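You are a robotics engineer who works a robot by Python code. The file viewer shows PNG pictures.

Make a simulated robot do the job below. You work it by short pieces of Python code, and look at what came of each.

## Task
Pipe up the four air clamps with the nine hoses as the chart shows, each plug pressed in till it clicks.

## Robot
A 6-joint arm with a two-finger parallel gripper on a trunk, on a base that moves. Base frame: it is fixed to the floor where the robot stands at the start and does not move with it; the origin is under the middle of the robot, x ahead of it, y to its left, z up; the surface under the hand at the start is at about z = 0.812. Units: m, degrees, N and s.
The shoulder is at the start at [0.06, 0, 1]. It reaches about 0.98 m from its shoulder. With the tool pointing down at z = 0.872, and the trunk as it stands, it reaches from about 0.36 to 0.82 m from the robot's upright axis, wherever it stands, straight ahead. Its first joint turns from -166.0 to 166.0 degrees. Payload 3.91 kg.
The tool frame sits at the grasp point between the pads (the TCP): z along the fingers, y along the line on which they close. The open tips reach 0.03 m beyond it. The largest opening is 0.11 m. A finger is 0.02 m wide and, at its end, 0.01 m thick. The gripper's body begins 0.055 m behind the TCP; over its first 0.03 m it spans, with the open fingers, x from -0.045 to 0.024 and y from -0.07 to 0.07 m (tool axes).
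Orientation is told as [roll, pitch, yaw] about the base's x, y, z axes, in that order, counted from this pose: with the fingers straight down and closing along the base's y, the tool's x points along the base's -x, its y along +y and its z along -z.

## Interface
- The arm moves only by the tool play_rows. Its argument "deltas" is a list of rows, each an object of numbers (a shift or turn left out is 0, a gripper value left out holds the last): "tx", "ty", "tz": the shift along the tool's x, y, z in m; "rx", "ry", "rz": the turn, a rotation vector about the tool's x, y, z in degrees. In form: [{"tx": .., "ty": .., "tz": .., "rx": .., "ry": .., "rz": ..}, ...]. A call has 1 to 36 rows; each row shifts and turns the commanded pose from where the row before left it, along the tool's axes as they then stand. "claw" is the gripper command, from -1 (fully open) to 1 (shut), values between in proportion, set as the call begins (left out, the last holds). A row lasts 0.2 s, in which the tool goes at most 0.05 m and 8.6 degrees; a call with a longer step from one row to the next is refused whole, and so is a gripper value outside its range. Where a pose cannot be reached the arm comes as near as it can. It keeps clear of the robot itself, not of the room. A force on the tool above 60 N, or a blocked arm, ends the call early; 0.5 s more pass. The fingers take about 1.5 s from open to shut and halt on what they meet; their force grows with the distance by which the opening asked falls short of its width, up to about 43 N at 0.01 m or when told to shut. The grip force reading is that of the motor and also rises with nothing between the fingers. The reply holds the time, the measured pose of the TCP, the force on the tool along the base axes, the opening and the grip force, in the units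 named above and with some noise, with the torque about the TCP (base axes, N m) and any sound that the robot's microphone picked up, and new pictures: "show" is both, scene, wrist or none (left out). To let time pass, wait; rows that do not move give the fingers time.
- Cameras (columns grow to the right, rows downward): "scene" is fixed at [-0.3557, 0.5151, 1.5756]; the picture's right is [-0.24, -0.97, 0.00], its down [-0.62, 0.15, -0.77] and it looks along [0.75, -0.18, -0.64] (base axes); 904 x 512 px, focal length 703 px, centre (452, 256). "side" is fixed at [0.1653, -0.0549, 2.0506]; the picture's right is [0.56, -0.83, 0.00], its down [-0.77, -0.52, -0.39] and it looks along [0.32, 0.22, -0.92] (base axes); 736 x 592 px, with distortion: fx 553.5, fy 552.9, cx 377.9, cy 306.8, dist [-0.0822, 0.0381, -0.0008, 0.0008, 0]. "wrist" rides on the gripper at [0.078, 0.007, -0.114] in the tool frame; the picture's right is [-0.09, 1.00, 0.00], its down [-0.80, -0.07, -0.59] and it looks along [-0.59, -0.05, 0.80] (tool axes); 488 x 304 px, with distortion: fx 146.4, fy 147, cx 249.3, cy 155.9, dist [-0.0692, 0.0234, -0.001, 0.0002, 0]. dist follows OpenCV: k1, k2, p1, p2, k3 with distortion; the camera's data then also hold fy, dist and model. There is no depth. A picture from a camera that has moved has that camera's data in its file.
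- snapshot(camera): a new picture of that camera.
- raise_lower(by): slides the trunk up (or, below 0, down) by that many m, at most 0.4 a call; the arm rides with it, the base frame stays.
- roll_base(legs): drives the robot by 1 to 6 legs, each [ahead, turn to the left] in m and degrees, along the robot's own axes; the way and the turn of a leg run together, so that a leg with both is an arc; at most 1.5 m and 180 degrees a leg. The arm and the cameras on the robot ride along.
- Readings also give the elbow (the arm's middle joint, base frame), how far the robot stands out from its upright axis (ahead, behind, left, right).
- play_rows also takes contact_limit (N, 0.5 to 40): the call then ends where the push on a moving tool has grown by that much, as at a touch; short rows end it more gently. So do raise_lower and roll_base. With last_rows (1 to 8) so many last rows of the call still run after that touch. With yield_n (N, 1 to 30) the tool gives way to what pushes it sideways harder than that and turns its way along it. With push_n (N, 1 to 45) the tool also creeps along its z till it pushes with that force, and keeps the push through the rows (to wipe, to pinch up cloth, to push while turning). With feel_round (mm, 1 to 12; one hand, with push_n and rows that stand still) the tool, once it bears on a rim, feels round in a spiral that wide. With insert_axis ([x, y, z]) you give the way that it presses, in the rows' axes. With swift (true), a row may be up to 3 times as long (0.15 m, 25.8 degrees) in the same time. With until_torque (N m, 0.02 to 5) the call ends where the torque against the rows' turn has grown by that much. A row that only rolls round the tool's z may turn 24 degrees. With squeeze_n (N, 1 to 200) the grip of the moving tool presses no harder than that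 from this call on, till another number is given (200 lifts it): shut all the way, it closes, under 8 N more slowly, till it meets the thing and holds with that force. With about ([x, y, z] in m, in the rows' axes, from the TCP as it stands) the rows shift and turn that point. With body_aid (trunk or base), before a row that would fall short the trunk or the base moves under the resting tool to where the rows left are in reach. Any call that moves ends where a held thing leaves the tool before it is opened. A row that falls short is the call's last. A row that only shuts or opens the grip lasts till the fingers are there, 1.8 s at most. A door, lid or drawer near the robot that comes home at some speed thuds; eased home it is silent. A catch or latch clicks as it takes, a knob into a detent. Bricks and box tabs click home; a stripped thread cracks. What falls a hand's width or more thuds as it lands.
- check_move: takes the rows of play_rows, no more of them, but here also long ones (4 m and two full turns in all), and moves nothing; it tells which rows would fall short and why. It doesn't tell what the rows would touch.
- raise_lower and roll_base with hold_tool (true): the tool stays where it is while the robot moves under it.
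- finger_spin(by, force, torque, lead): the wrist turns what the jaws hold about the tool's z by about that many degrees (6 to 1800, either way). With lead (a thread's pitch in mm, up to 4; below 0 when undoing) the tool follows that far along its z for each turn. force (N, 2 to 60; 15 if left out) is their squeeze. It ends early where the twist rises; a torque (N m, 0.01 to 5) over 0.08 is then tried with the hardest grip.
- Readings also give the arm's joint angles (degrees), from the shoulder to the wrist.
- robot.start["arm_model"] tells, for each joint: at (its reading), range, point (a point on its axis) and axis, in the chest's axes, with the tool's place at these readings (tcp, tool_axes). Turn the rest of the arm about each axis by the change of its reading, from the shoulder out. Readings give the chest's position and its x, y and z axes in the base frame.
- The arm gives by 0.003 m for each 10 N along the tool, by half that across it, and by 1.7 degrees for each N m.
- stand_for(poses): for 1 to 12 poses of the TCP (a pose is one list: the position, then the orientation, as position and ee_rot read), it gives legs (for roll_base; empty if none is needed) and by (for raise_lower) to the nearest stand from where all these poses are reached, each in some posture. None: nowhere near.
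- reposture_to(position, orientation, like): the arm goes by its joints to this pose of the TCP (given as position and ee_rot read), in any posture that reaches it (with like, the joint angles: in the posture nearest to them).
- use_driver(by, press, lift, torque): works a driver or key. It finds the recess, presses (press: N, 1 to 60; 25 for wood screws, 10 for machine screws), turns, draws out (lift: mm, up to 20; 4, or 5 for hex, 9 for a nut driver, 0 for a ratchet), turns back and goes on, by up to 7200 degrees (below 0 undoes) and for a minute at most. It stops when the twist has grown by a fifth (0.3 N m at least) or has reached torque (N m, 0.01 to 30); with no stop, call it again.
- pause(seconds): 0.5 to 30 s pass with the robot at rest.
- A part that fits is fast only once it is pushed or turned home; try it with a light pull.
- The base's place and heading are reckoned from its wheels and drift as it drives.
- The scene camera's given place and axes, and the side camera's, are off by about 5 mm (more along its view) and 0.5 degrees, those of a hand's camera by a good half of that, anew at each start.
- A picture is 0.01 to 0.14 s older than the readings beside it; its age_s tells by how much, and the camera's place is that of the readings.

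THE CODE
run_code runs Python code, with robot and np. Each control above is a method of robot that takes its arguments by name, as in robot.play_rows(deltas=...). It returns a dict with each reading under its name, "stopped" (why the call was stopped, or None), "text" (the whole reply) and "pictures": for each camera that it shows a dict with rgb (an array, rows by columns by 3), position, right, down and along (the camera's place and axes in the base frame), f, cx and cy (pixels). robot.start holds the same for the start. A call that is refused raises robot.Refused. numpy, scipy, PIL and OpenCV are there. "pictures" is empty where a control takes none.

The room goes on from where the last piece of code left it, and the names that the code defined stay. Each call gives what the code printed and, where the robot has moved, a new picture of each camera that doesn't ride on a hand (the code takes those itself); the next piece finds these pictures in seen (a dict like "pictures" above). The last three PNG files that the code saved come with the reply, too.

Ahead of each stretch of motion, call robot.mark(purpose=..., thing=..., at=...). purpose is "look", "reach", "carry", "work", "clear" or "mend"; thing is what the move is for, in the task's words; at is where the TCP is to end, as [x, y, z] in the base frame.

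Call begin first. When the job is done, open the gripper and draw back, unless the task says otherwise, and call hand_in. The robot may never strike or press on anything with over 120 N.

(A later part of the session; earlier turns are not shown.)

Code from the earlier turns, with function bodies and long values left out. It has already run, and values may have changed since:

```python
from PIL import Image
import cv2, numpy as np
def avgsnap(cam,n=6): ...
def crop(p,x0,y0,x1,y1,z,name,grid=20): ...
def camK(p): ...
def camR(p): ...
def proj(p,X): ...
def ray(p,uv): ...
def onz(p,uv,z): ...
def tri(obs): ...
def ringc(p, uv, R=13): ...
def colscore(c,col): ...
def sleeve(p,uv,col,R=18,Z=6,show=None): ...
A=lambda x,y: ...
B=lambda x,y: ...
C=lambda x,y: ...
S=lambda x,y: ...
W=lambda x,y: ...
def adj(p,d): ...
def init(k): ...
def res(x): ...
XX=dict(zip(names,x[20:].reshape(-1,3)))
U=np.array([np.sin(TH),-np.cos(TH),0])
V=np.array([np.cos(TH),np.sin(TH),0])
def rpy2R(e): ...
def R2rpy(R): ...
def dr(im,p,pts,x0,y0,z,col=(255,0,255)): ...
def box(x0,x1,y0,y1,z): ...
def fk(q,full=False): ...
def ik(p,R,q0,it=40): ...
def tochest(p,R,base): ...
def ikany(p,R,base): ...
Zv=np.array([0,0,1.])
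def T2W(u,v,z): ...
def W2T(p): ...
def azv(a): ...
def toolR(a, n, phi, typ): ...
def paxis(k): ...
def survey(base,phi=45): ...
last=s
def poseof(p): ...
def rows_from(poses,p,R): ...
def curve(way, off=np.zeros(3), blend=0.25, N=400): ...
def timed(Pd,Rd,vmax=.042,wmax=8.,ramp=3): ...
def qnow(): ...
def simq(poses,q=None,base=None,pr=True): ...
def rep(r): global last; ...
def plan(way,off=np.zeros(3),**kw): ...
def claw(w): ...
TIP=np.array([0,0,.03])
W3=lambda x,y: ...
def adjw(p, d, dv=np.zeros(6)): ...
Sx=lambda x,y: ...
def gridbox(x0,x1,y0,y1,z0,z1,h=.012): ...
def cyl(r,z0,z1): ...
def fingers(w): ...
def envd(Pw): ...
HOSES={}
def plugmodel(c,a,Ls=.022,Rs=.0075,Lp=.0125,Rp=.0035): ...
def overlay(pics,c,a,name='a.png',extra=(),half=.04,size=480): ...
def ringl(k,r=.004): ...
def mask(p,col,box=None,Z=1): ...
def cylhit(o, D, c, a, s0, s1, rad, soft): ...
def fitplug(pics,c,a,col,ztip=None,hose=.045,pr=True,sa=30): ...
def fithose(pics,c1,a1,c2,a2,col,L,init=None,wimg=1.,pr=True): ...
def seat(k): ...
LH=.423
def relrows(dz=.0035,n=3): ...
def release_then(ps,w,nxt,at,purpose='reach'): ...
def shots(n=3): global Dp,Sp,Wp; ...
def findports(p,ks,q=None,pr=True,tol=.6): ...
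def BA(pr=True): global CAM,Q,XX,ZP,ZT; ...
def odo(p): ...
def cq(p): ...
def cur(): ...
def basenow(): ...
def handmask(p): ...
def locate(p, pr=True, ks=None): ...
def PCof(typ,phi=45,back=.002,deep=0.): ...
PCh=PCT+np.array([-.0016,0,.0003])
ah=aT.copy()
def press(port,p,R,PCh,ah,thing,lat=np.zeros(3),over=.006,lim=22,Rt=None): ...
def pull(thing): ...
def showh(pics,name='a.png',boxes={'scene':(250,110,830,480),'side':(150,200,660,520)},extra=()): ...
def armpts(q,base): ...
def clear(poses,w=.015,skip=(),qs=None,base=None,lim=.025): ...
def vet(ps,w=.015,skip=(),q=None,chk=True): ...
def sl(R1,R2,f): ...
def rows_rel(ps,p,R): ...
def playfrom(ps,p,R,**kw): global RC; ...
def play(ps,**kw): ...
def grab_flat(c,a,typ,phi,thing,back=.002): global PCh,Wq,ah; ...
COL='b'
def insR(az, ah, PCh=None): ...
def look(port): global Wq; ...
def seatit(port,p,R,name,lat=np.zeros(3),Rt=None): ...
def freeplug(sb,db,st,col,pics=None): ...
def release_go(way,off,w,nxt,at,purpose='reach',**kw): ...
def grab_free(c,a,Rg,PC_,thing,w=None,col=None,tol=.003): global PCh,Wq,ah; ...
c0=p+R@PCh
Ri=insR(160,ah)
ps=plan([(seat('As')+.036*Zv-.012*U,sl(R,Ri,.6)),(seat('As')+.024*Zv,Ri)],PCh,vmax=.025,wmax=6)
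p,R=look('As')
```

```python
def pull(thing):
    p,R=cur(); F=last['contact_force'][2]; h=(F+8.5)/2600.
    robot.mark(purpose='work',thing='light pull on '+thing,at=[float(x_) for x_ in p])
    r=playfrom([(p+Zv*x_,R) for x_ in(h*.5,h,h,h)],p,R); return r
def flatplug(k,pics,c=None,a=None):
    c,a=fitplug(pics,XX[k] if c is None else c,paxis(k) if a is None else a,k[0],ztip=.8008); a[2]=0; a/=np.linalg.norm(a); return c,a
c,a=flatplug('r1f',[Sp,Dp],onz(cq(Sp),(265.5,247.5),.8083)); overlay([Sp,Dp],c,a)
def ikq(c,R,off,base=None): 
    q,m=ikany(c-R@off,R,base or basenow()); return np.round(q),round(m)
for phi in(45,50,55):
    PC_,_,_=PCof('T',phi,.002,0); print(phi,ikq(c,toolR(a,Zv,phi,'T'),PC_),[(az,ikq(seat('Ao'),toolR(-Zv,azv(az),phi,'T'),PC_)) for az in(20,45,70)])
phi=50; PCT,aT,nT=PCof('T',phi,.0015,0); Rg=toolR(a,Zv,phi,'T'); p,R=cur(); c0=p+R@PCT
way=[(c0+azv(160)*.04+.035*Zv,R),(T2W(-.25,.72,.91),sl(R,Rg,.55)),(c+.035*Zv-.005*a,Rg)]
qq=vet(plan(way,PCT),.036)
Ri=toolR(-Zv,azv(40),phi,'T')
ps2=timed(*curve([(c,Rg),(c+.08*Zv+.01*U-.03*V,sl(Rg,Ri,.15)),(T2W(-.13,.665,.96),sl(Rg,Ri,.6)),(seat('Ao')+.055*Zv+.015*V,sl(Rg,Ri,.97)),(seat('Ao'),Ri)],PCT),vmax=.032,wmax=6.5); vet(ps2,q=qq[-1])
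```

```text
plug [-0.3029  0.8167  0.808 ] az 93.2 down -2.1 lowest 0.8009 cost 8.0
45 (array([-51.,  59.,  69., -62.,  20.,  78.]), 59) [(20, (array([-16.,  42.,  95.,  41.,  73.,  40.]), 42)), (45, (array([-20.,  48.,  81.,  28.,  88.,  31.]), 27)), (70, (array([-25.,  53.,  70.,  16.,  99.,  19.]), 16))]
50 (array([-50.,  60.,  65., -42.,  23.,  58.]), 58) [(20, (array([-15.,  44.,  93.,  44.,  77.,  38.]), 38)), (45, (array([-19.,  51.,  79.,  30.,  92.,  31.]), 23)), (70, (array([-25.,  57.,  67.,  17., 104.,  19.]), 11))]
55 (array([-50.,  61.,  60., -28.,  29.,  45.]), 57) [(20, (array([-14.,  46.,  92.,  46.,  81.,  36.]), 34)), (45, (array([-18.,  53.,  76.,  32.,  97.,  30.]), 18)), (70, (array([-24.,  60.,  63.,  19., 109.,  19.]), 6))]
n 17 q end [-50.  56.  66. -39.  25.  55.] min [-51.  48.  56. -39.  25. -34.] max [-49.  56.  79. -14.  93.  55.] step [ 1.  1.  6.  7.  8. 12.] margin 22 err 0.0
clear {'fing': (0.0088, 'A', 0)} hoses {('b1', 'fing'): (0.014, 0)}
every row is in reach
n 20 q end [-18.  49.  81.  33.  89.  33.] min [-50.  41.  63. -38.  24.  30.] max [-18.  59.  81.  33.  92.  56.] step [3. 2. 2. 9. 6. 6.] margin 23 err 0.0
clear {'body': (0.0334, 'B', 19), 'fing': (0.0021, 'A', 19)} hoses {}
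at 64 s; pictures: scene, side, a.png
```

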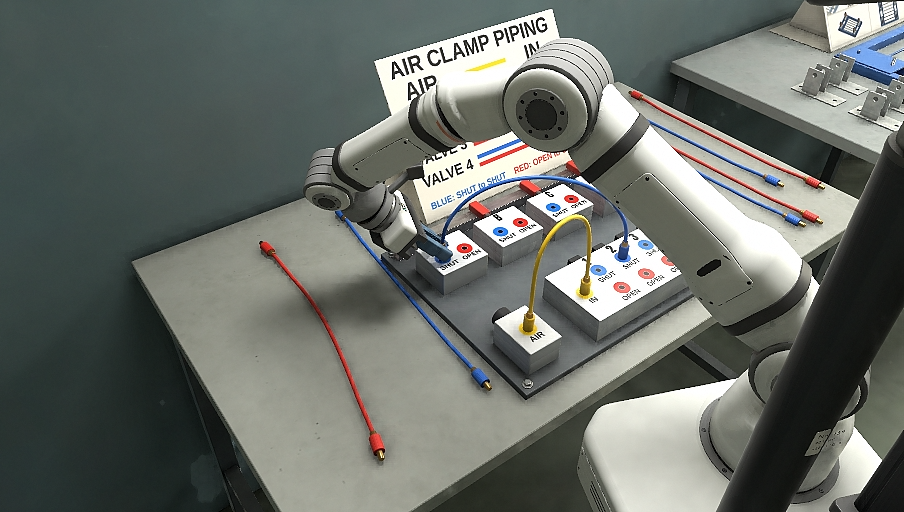

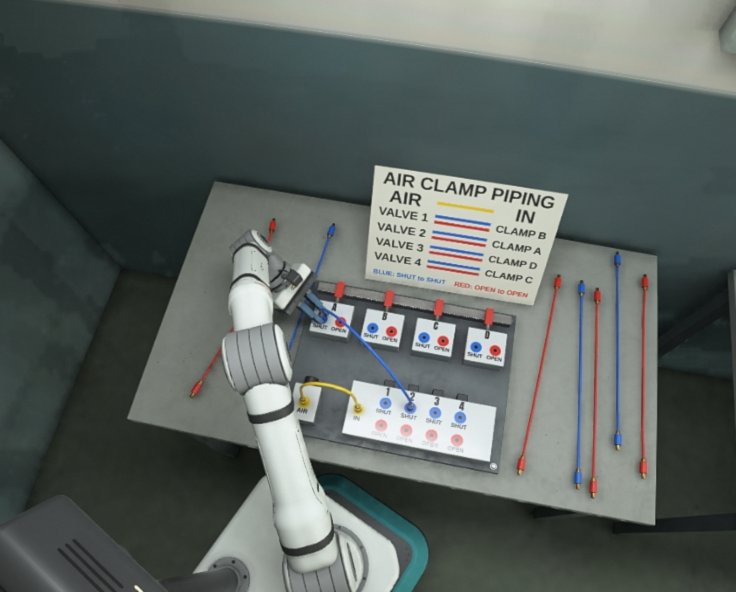

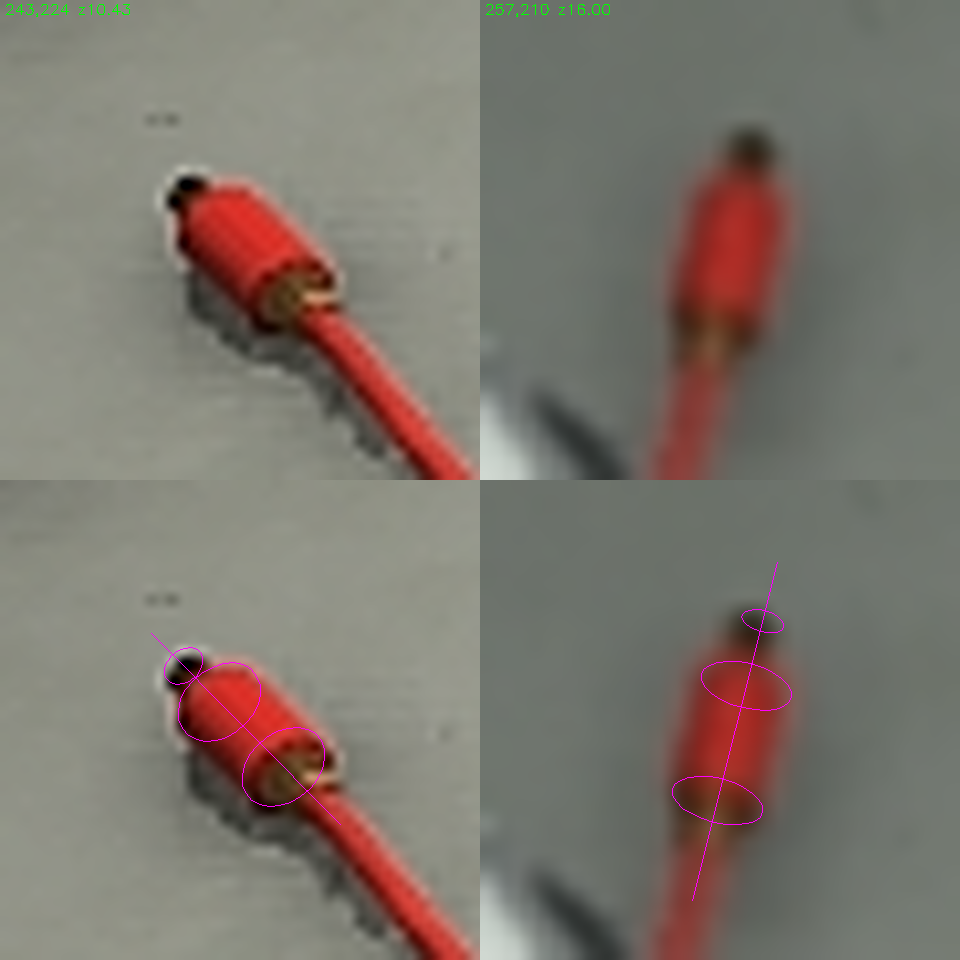

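```python
Sf,Df=Sp,Dp
release_go(way,PCT,.034,'red hose for clamp A, first plug',c-Rg@PCT)
shots(); Wq,p,R=locate(Wp)
c1,a1=fitplug([Sf,Df,Wq],c,a,'r',ztip=.8008,hose=.03); overlay([Sp,Sf,Wq],c1,a1); crop(Wp,0,0,488,304,3,'b.png')
print(W2T(c1-(p+R@PCT)))
```

```text
stop: None | t 68.7 | tcp(T) [-0.3038  0.7947  0.8681] rpy [  0.1 -39.9  25.8] | F [-0.3, 0.5, -0.2] | w 0.0335 0.0 | q [-50.6  56.2  65.8 -38.   25.6  54.7] zc 0.9991
   ["joints allow a turn about the tool's z of: [120.0, -220.0]"]
no rings
plug [-0.3026  0.8182  0.8082] az 94.2 down -1.9 lowest 0.801 cost 13.3
[ 0.0022  0.0058 -0.0369]
at 69 s; pictures: scene, side, a.png, b.png
```

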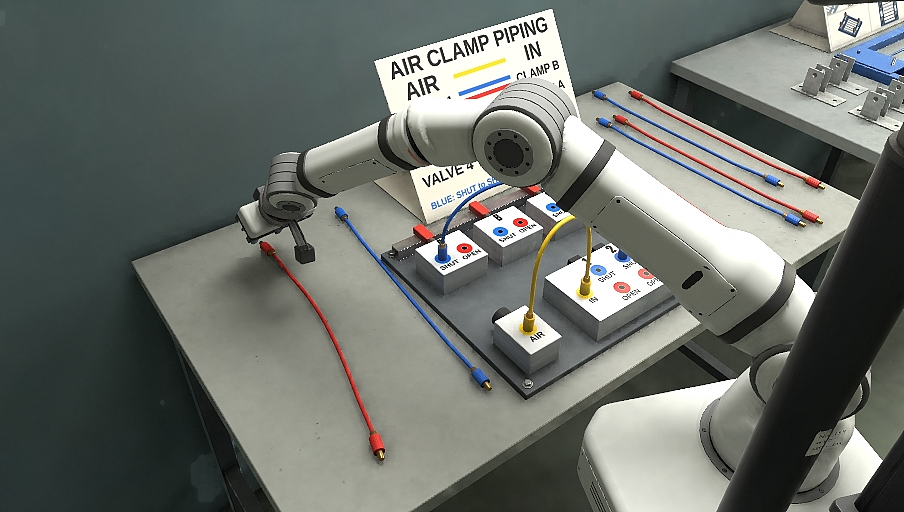

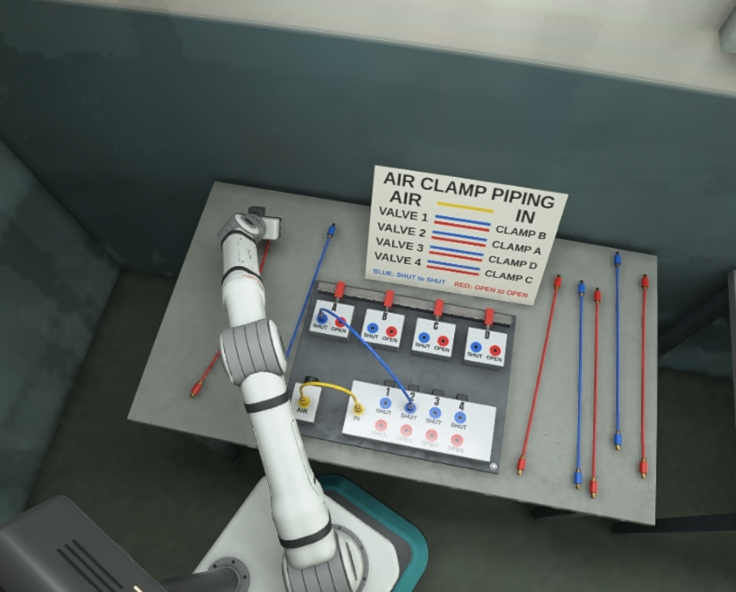

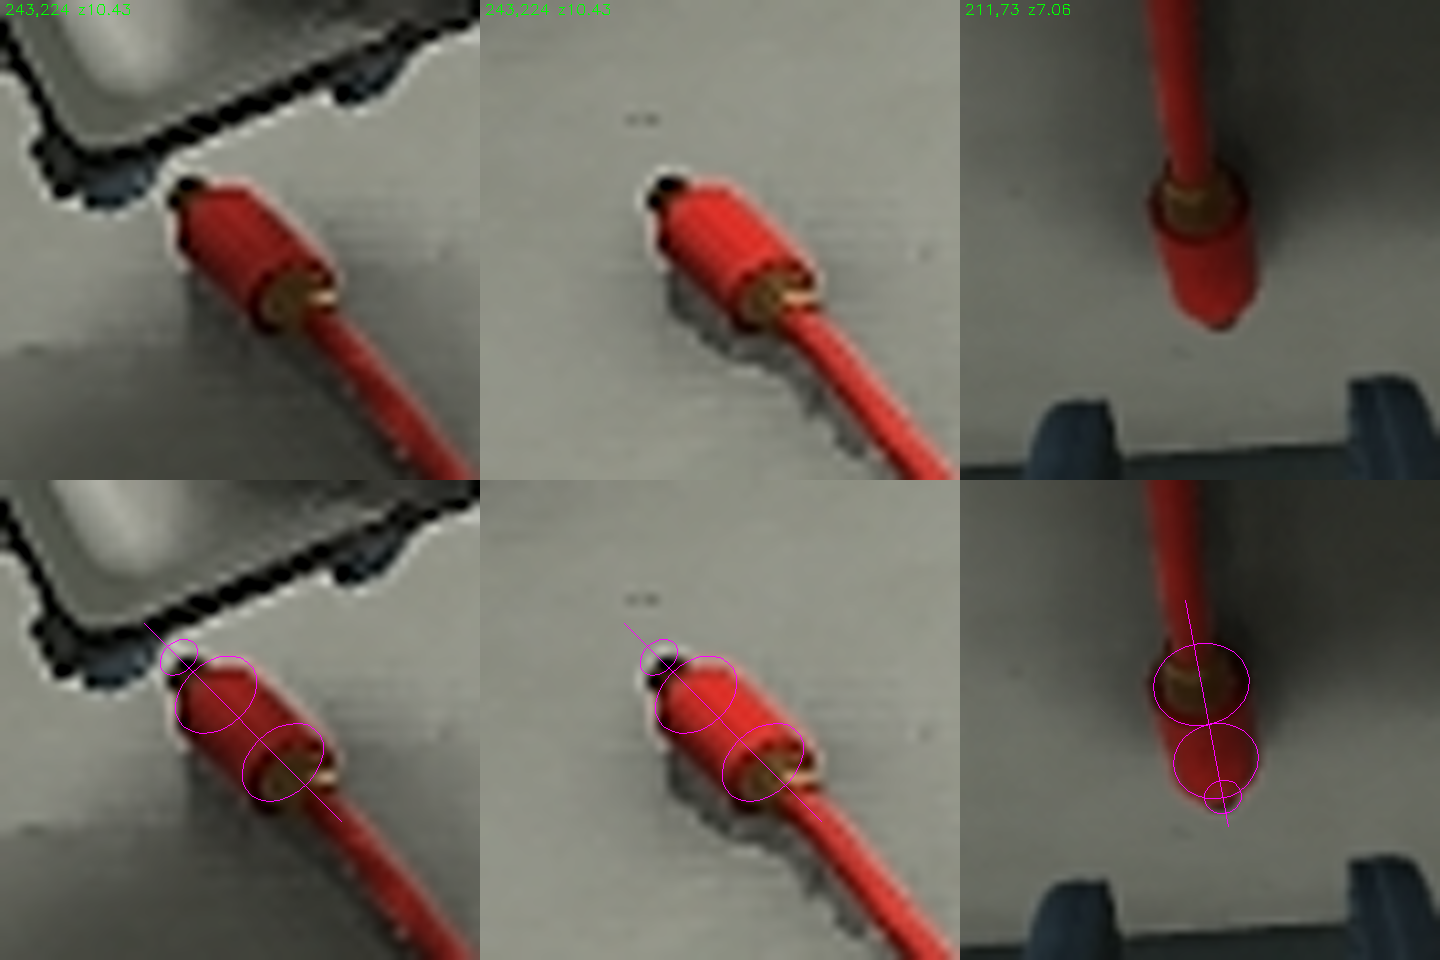

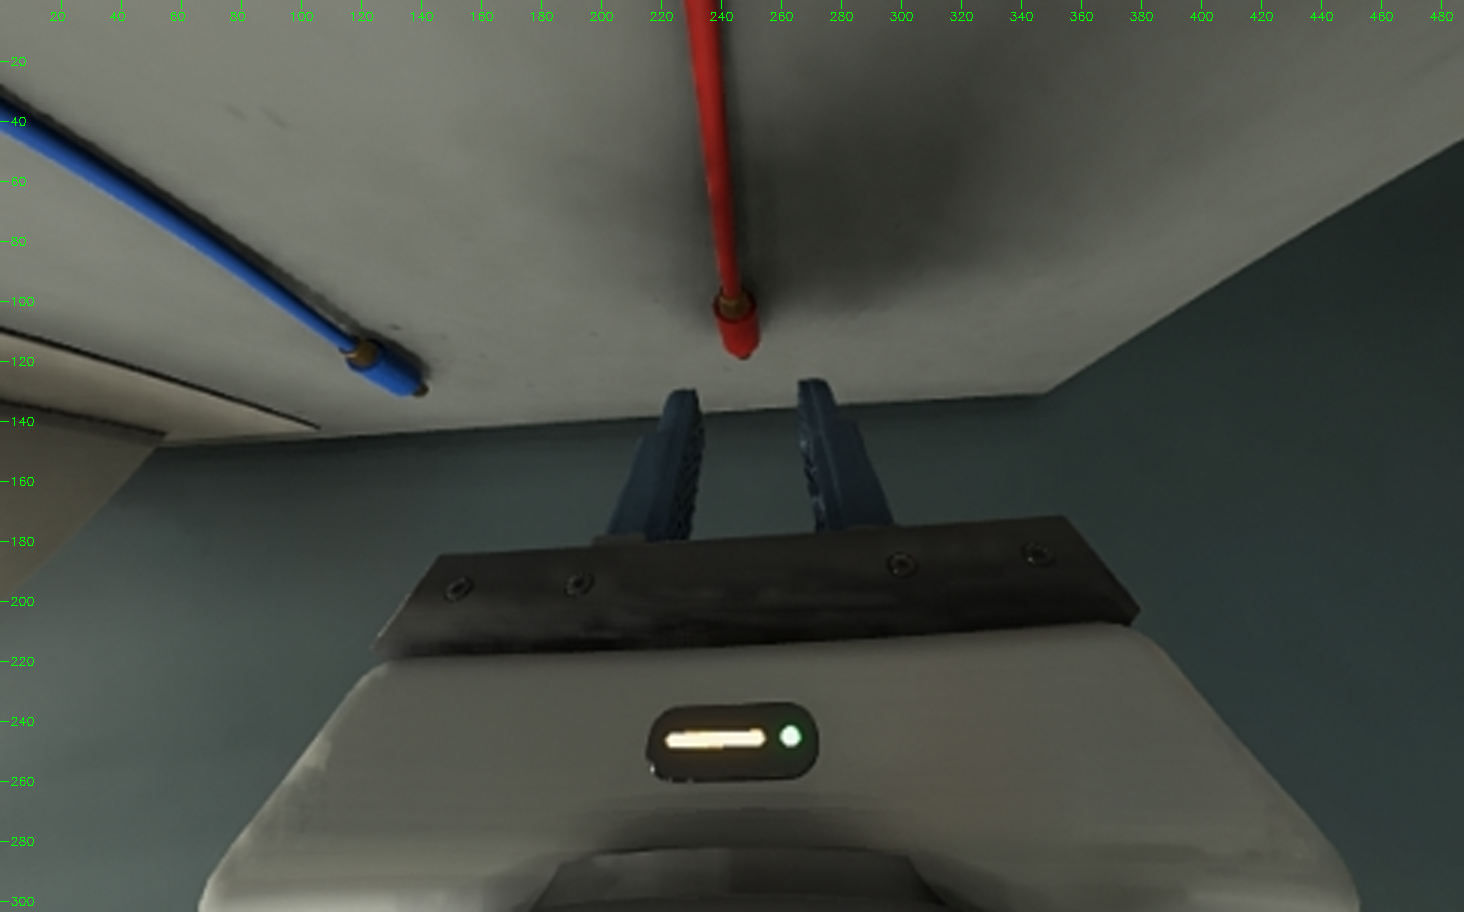

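```python
def grab_flat(c,a,typ,phi,thing,back=.0015,pics=(),tol=.0025):
    global PCh,ah,Wq
    Wq,p,R=locate(Wp,False); a=a*[1,1,0]; a/=np.linalg.norm(a); PC_,at,nt=PCof(typ,phi,back,0); Rg=toolR(a,Zv,phi,typ)
    g=c.copy(); g[2]=.8003+.01*np.cos(np.radians(phi))
    ps=timed(*curve([(p+R@PC_,R),(g+.008*Zv,Rg)],PC_),vmax=.006,ramp=1)
    ps+=[(g+h*Zv-Rg@PC_,Rg) for h in(.004,.001,-.001,-.003,-.005)]
    robot.mark(purpose='reach',thing=thing,at=[float(x_) for x_ in g-Rg@PC_])
    r=playfrom(ps,p,R,contact_limit=2.5)
    shots(3); Wq,p,R=locate(Wp); print('tip z',(p+R@TIP)[2])
    if r['stopped']:   # the touch fixes the height
        dz=.8004+.01*np.cos(np.radians(phi))-(p+R@TIP)[2]; p=p+dz*Zv; Wq['position']=Wq['position']+dz*Zv
    c1,a1=fitplug([Wq]+list(pics),c,a,COL,ztip=.8008,sa=2,hose=.03); ct=R.T@(c1-p); e=ct-PC_
    print('plug off: along',round(e@at*1e3,1),'out',round(e@nt*1e3,1),'side',round(e[1]*1e3,1))
    overlay([Sp,Wq],c1,a1,'a.png')
    PCh=ct*[1,0,1]; ah=R.T@a; ah[1]=0; ah/=np.linalg.norm(ah)
    if abs(e@at)<tol and abs(e[1])<.004 and r['stopped']: shut(); return True
def shut():
    global Wq
    rep(robot.play_rows(deltas=[{}],claw=1)); shots(2); Wq,p,R=locate(Wp,False); overlay([Sp,Wq],p+R@PCh,R@ah,'b.png')
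COL='r'
grab_flat((c1+c)/2,a1,'T',50,'red hose for clamp A, first plug',back=.001,pics=[Sf,Df])
```

```text
stop: stopped in row 11: the force on the tool changed by as much as was asked; the commanded pose now lies on the row's line, as far along as the tool got | t 71.5 | tcp(T) [-0.2996  0.7993  0.8293] rpy [ -0.2 -39.9  27. ] | F [0.1, -0.9, 0.9] | w 0.0335 0.1 | q [-50.   59.8  65.3 -40.8  22.5  56.6] zc 0.999
   ["joints allow a turn about the tool's z of: [110.0, -230.0]", "stopped in row 11: the force on the tool changed by as much as was asked; the commanded pose now lies on the row's line, as far along as the tool got"]
no rings
tip z 0.8063281810181361
plug [-0.3018  0.8174  0.808 ] az 94.3 down -1.4 lowest 0.8008 cost 17.9
plug off: along 0.0 out 1.2 side 1.0
stop: None | t 72.2 | tcp(T) [-0.2995  0.7994  0.8294] rpy [ -0.2 -39.9  27. ] | F [0.2, -0.2, 1.5] | w 0.0143 43.0 | q [-50.   59.8  65.3 -40.8  22.6  56.7] zc 0.999
   ['mean force: [-0.33, -0.32, 0.83]', "joints allow a turn about the tool's z of: [110.0, -230.0]"]
at 72 s; pictures: scene, side, a.png, b.png
```

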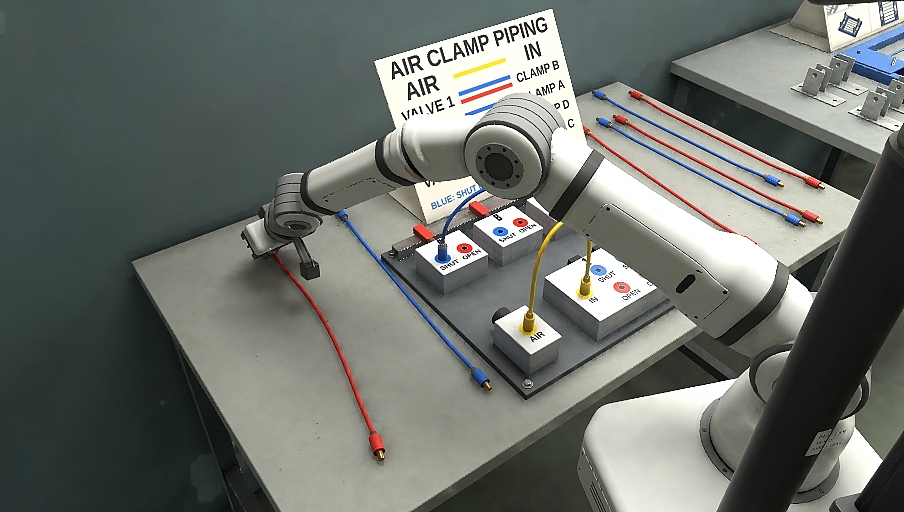

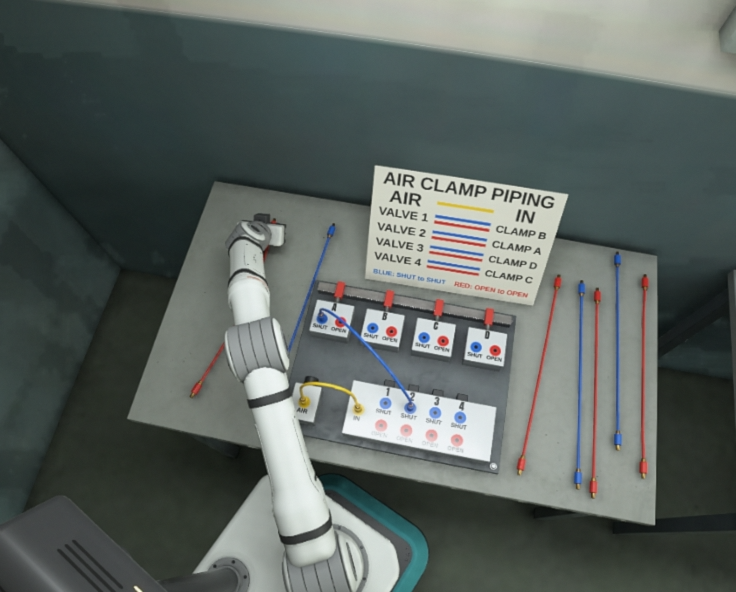

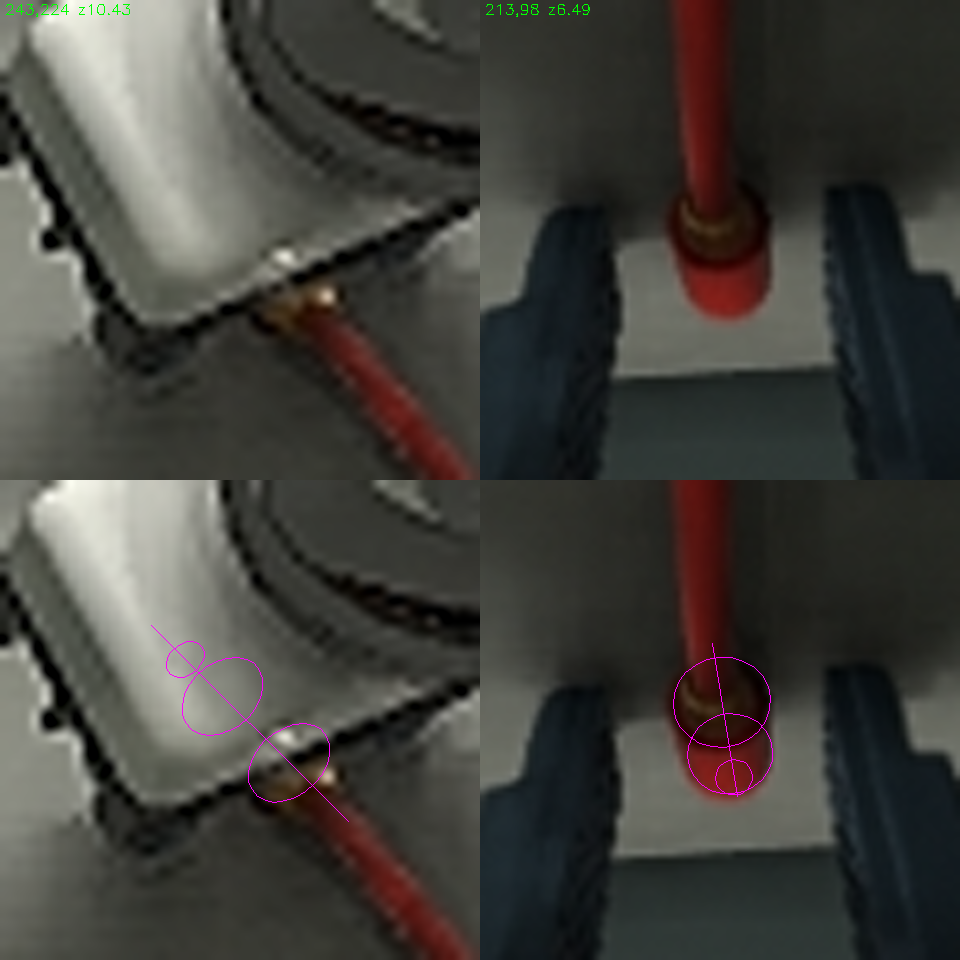

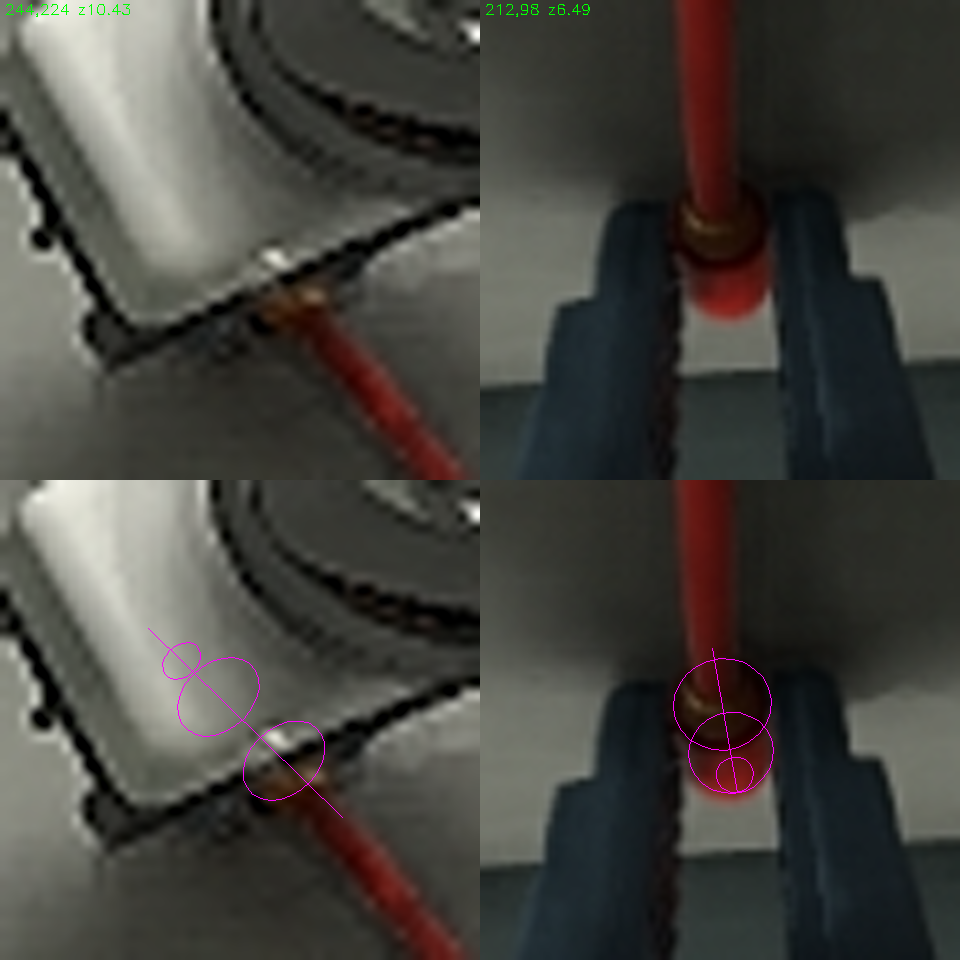

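```python
p,R=cur(); c0=p+R@PCh; Ri=insR(40,ah)
ps=plan([(c0+.07*Zv+.015*U-.035*V,sl(R,Ri,.15)),(T2W(-.13,.665,.96),sl(R,Ri,.6)),(seat('Ao')+.06*Zv+.015*V+.003*U,sl(R,Ri,.97)),(seat('Ao')+.024*Zv,Ri)],PCh,vmax=.028,wmax=6)
vet(ps)
robot.mark(purpose='carry',thing='red hose to clamp A OPEN',at=[float(x_) for x_ in seat('Ao')-Ri@PCh])
play(ps); p,R=look('Ao')
```

```text
n 21 q end [-18.  47.  81.  33.  91.  34.] min [-50.  41.  65. -38.  24.  30.] max [-18.  59.  81.  33.  93.  54.] step [2. 2. 3. 9. 6. 6.] margin 22 err 0.0
clear {'fing': (0.0047, 'table', 0)} hoses {('b1', 'fing'): (0.025, 20)}
every row is in reach
stop: None | t 76.9 | tcp(T) [-0.048   0.5828  0.9095] rpy [  0.9  49.8 -26.2] | F [-0.3, -0.5, -0.9] | w 0.0145 43.3 | q [-18.3  47.2  81.7  33.3  90.7  33.1] zc 0.9991
   ["joints allow a turn about the tool's z of: [130.0, -200.0]"]
rings ['1s', '3s', '1o', '2o'] d(T) mm [-0.1  0.9 -0.4] deg [0.01 0.   0.05] res 0.15
plug-seat [-0.0029 -0.0004  0.0224] axis [-0.0031  0.0112 -0.9999]
at 79 s; pictures: scene, side, a.png, b.png
```

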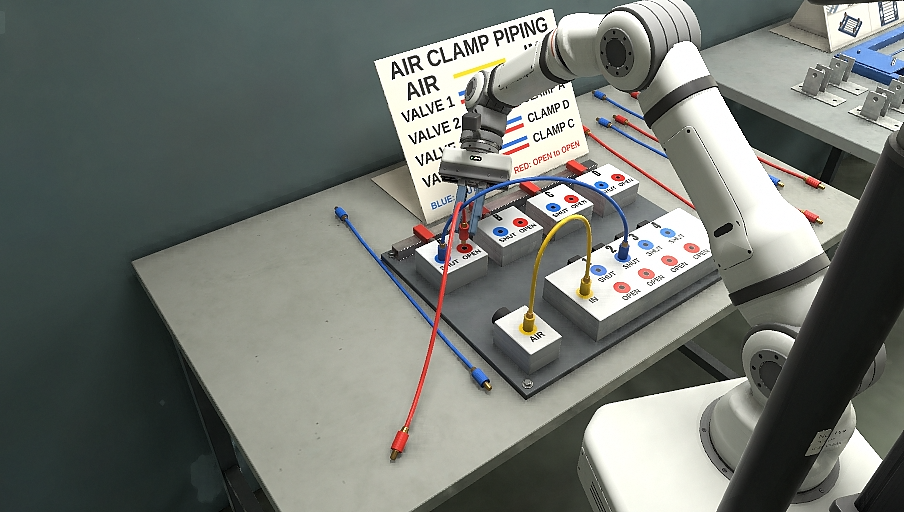

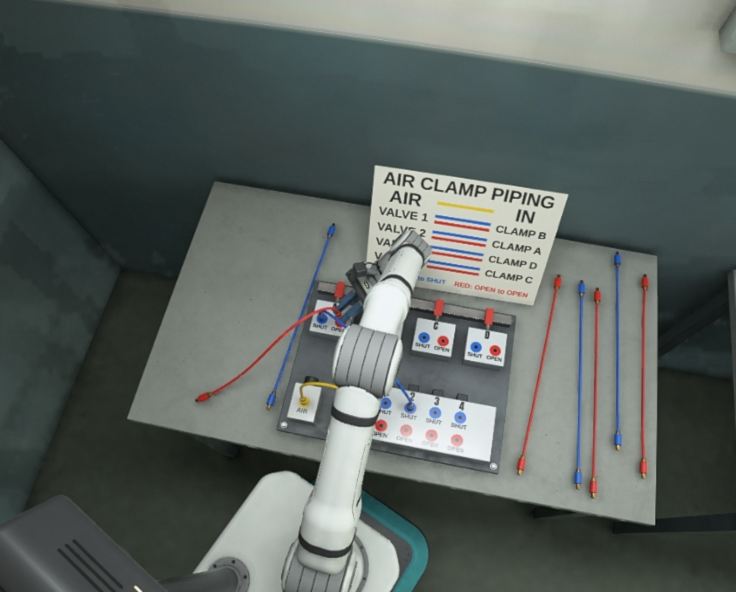

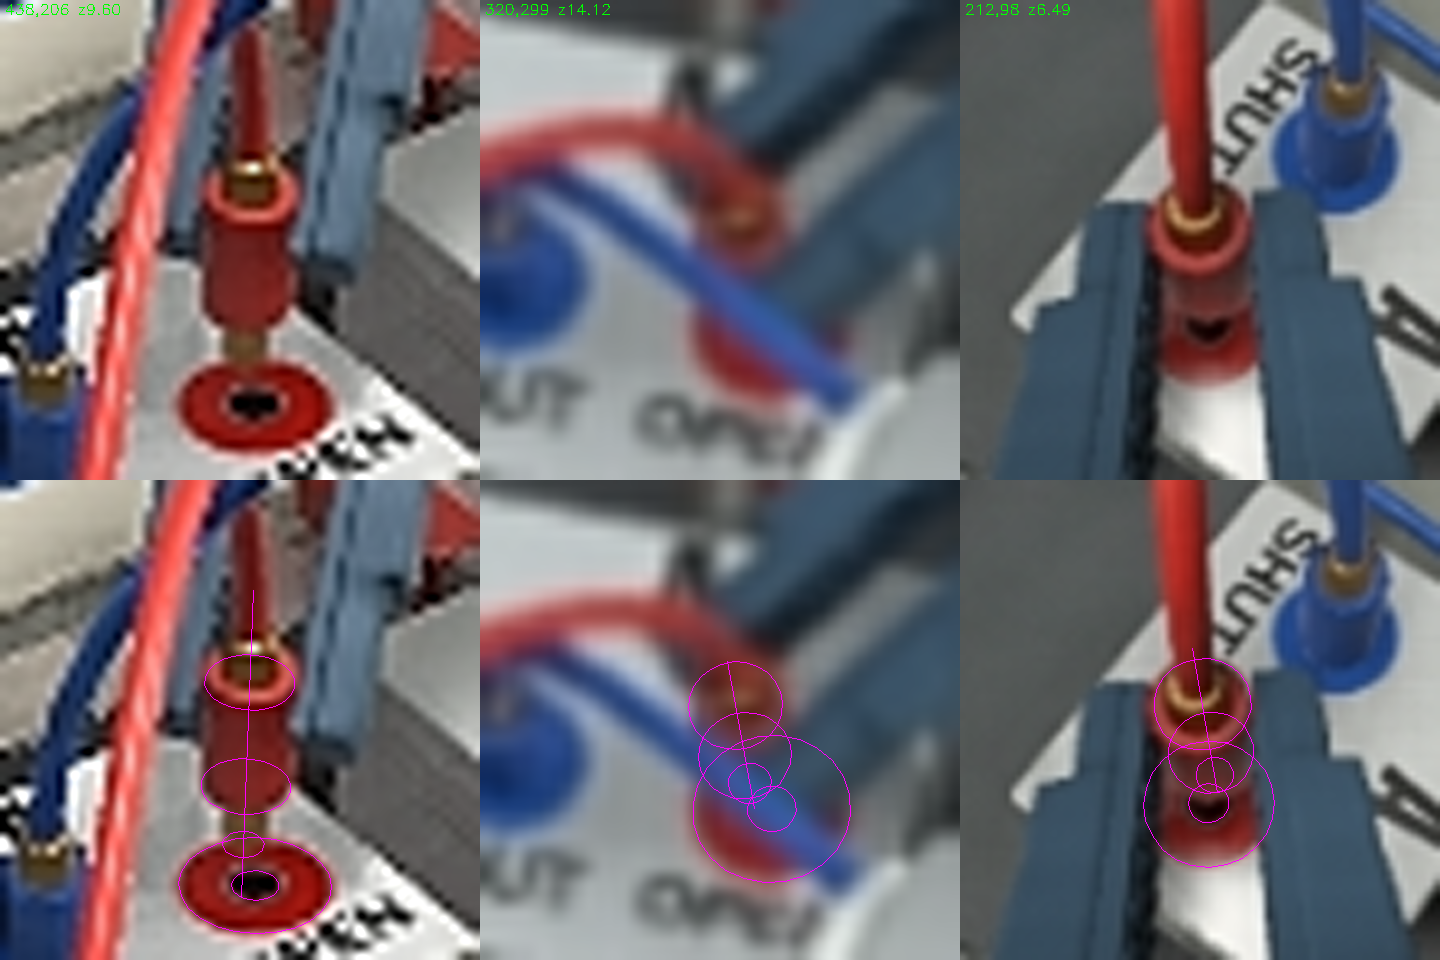

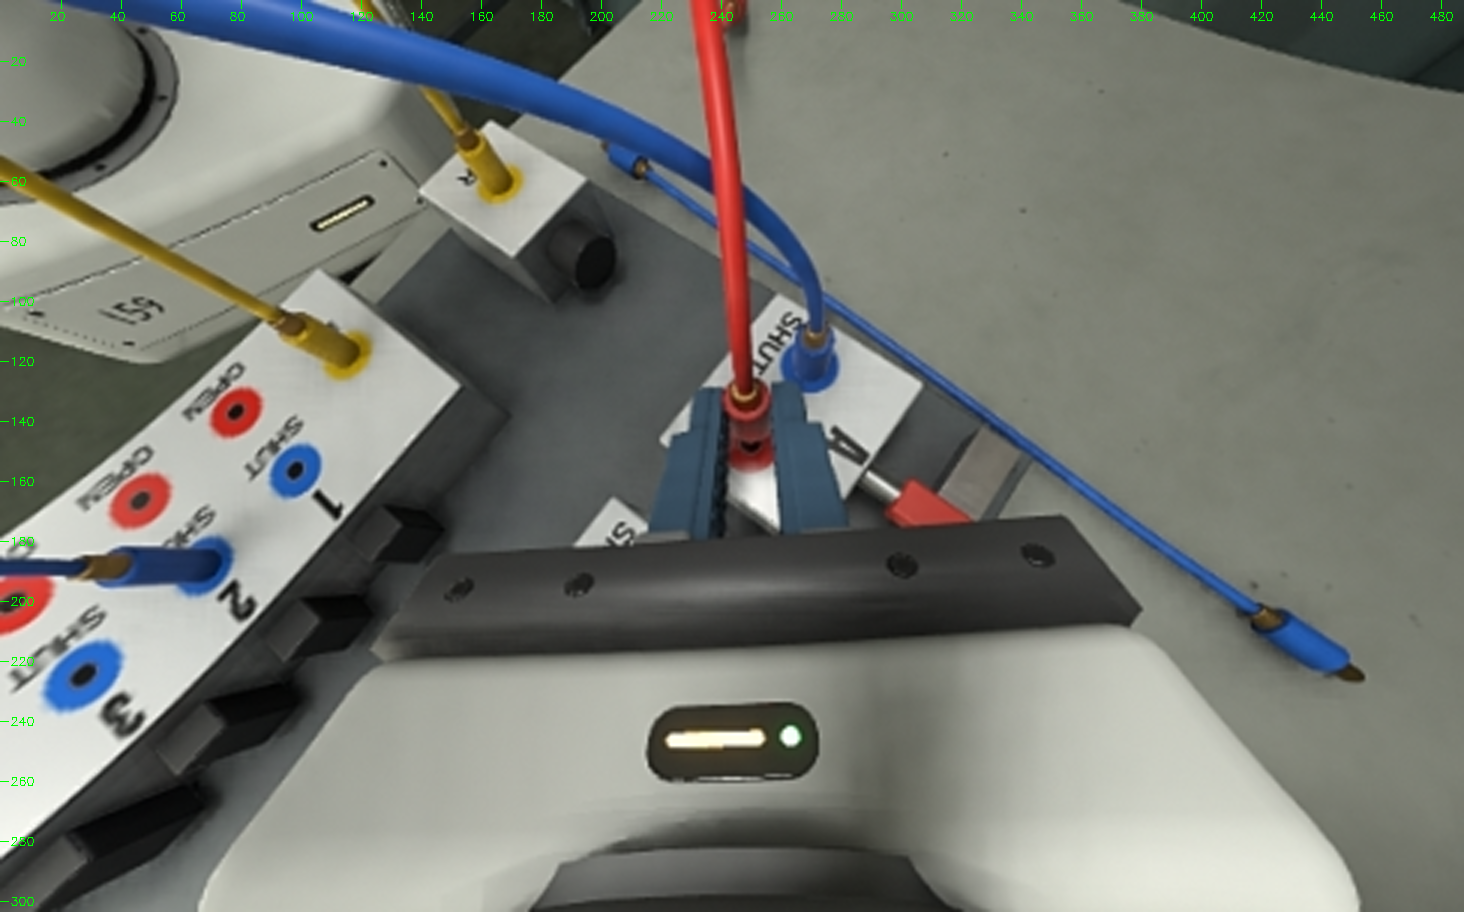

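```python
seatit('Ao',p,R,'red plug in clamp A OPEN',lat=-.0004*U+.0002*V,Rt=Ri)
a1=crop(Sp,375,420,425,470,12,None,10); a2=crop(Dp,185,378,225,418,15,None,10); Image.fromarray(np.hstack([a1,a2])).save('b.png')
```

```text
stop: None | t 80.4 | tcp(T) [-0.0454  0.5839  0.8862] rpy [ -0.2  51.2 -27.6] | F [-3.2, 3.7, 18.3] | w 0.0145 43.1 | q [-17.9  50.   80.9  33.6  90.2  32.7] zc 1.0002
   ["joints allow a turn about the tool's z of: [140.0, -200.0]", 'heard: snap']
still to go mm -0.4 torque [0.21, 0.36, -0.06]
stop: None | t 82.1 | tcp(T) [-0.0457  0.5841  0.8871] rpy [ -0.9  50.4 -28.1] | F [-4.0, 1.9, -9.6] | w 0.0145 42.9 | q [-18.1  49.3  81.5  33.1  89.6  33.1] zc 0.9999
   ['mean force: [-2.98, 3.17, -9.48]', "joints allow a turn about the tool's z of: [140.0, -200.0]"]
rings ['1s', '1o', '2o'] d(T) mm [-0.7  0.4  0.2] deg [-0.02  0.02  0.02] res 0.13
SNAP [-0.0011  0.0001  0.001 ]
at 83 s; pictures: scene, side, a.png, b.png
```

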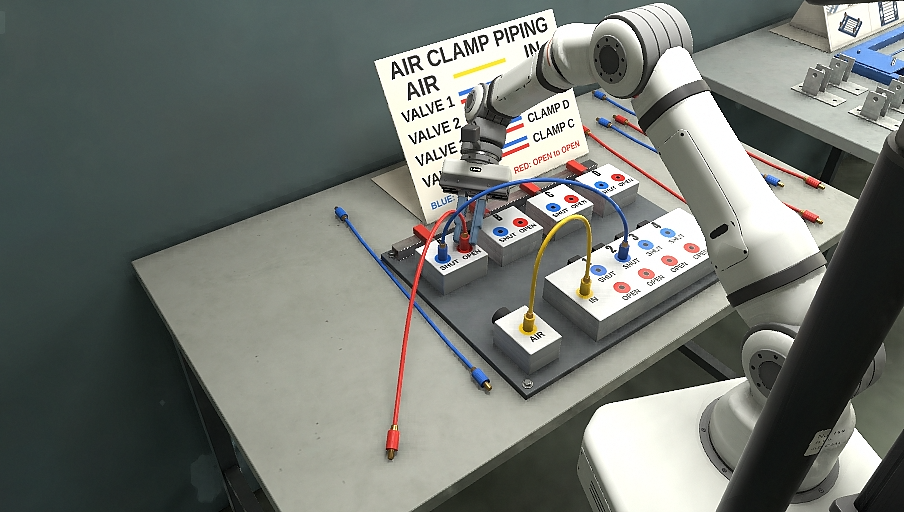

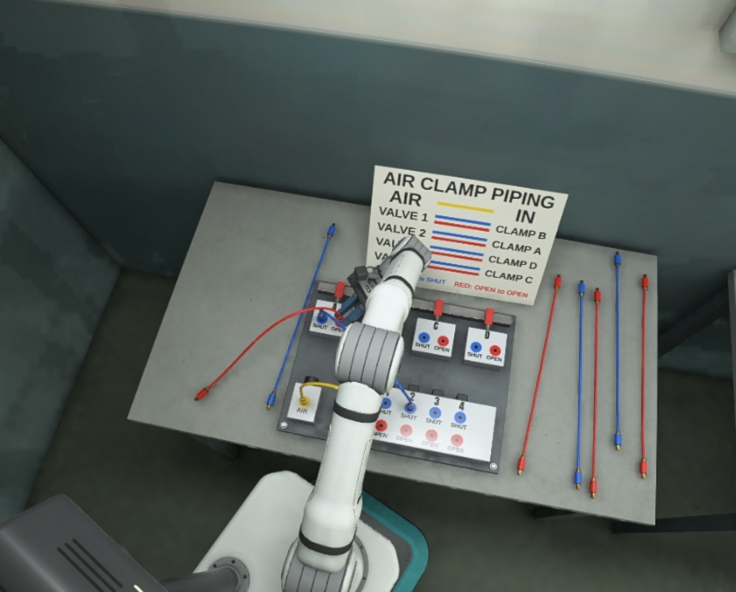

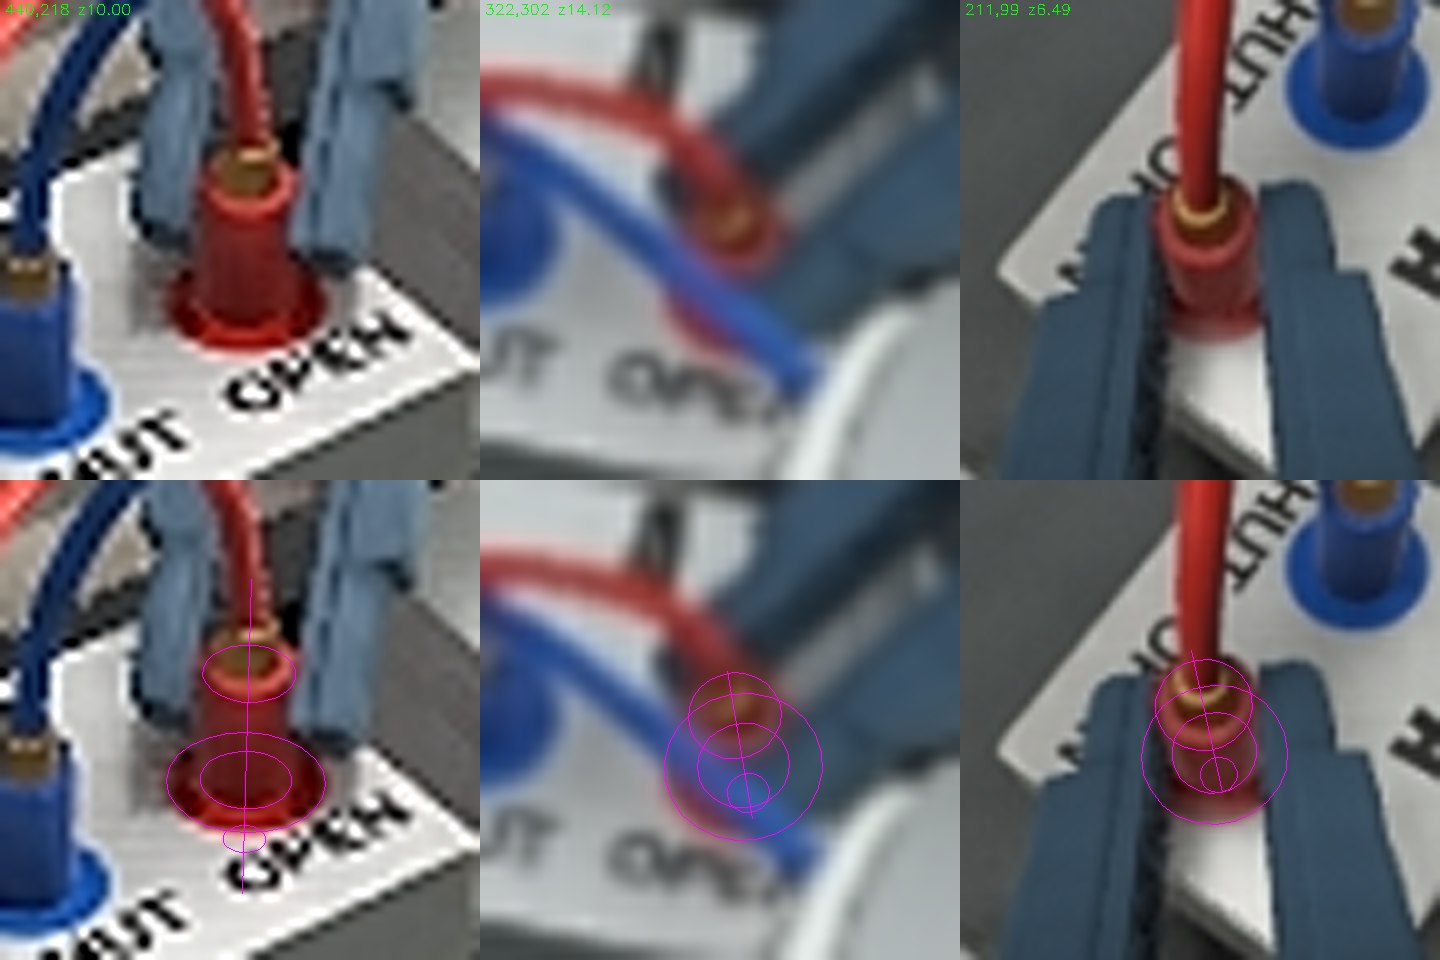

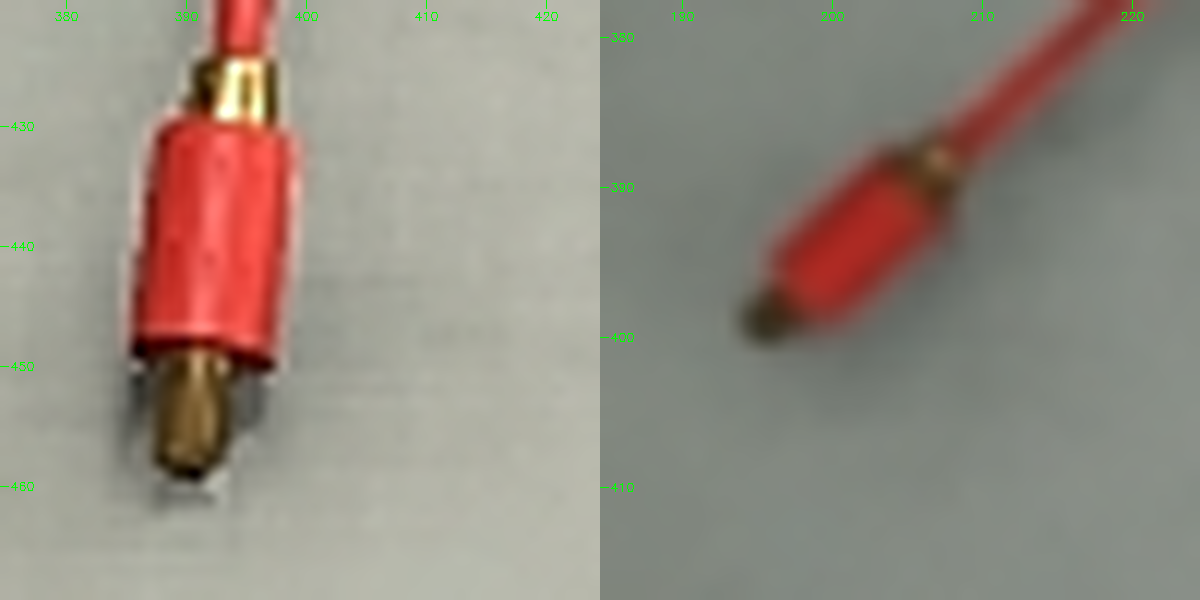

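```python
shots(4)
c,a=freeplug((393.3,430.5),(205.3,390),(390,457.5),'r')
HOSES['r1']=fithose([Sp,Dp],seat('Ao'),-Zv,c,a,'r',LH)
HOSES['b1']=fithose([Sp,Dp],seat('2s'),-Zv,seat('As'),-Zv,'b',LH,init=HOSES['b1'])
from scipy.spatial.distance import cdist
D=cdist(HOSES['r1'],HOSES['b1']); i,j=np.unravel_index(D.argmin(),D.shape); print(D.min(),W2T(HOSES['r1'][i]),W2T(HOSES['b1'][j]))
print(np.array([W2T(x_) for x_ in HOSES['r1'][:24:2]])); print(np.array([W2T(x_) for x_ in HOSES['b1'][::-1][:24:2]]))
a1=crop(Sp,410,180,500,270,7,None,10); a2=crop(Dp,300,290,363,353,10,None,10); Image.fromarray(np.hstack([a1,a2])).save('b.png')
crop(Wp,0,0,488,304,3,'c.png')
```

```text
first guess [-0.3359  0.3603  0.8174] [-0.3562  0.3383  0.8012] [array([0.2, 0.1]), array([-0. , -0.1])]
plug [-0.3427  0.3531  0.8106] az -132.2 down 24.7 lowest 0.7985 cost 7.7
apex [-0.1351  0.5372  0.9618] len 0.423
apex [0.0027 0.478  1.0126] len 0.424
0.0057572752673629955 [-0.093   0.5593  0.9477] [-0.0908  0.5541  0.9468]
[[-0.062   0.5703  0.8872]
 [-0.0635  0.5699  0.9015]
 [-0.0677  0.5688  0.9151]
 [-0.0743  0.5668  0.9277]
 [-0.0828  0.5636  0.9388]
 [-0.093   0.5593  0.9477]
 [-0.1044  0.5539  0.9545]
 [-0.1165  0.5477  0.959 ]
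 [-0.1289  0.5408  0.9614]
 [-0.1412  0.5336  0.9616]
 [-0.1532  0.526   0.9598]
 [-0.1648  0.5183  0.9564]]
[[-0.1061  0.5701  0.8873]
 [-0.1052  0.5691  0.9014]
 [-0.1026  0.5662  0.9151]
 [-0.0987  0.5621  0.9282]
 [-0.0936  0.5569  0.9407]
 [-0.0878  0.5512  0.9526]
 [-0.0811  0.545   0.9637]
 [-0.0737  0.5384  0.974 ]
 [-0.0656  0.5312  0.9833]
 [-0.0567  0.5236  0.9915]
 [-0.0471  0.5156  0.9986]
 [-0.0368  0.5072  1.0043]]
at 83 s; pictures: a.png, b.png, c.png
```

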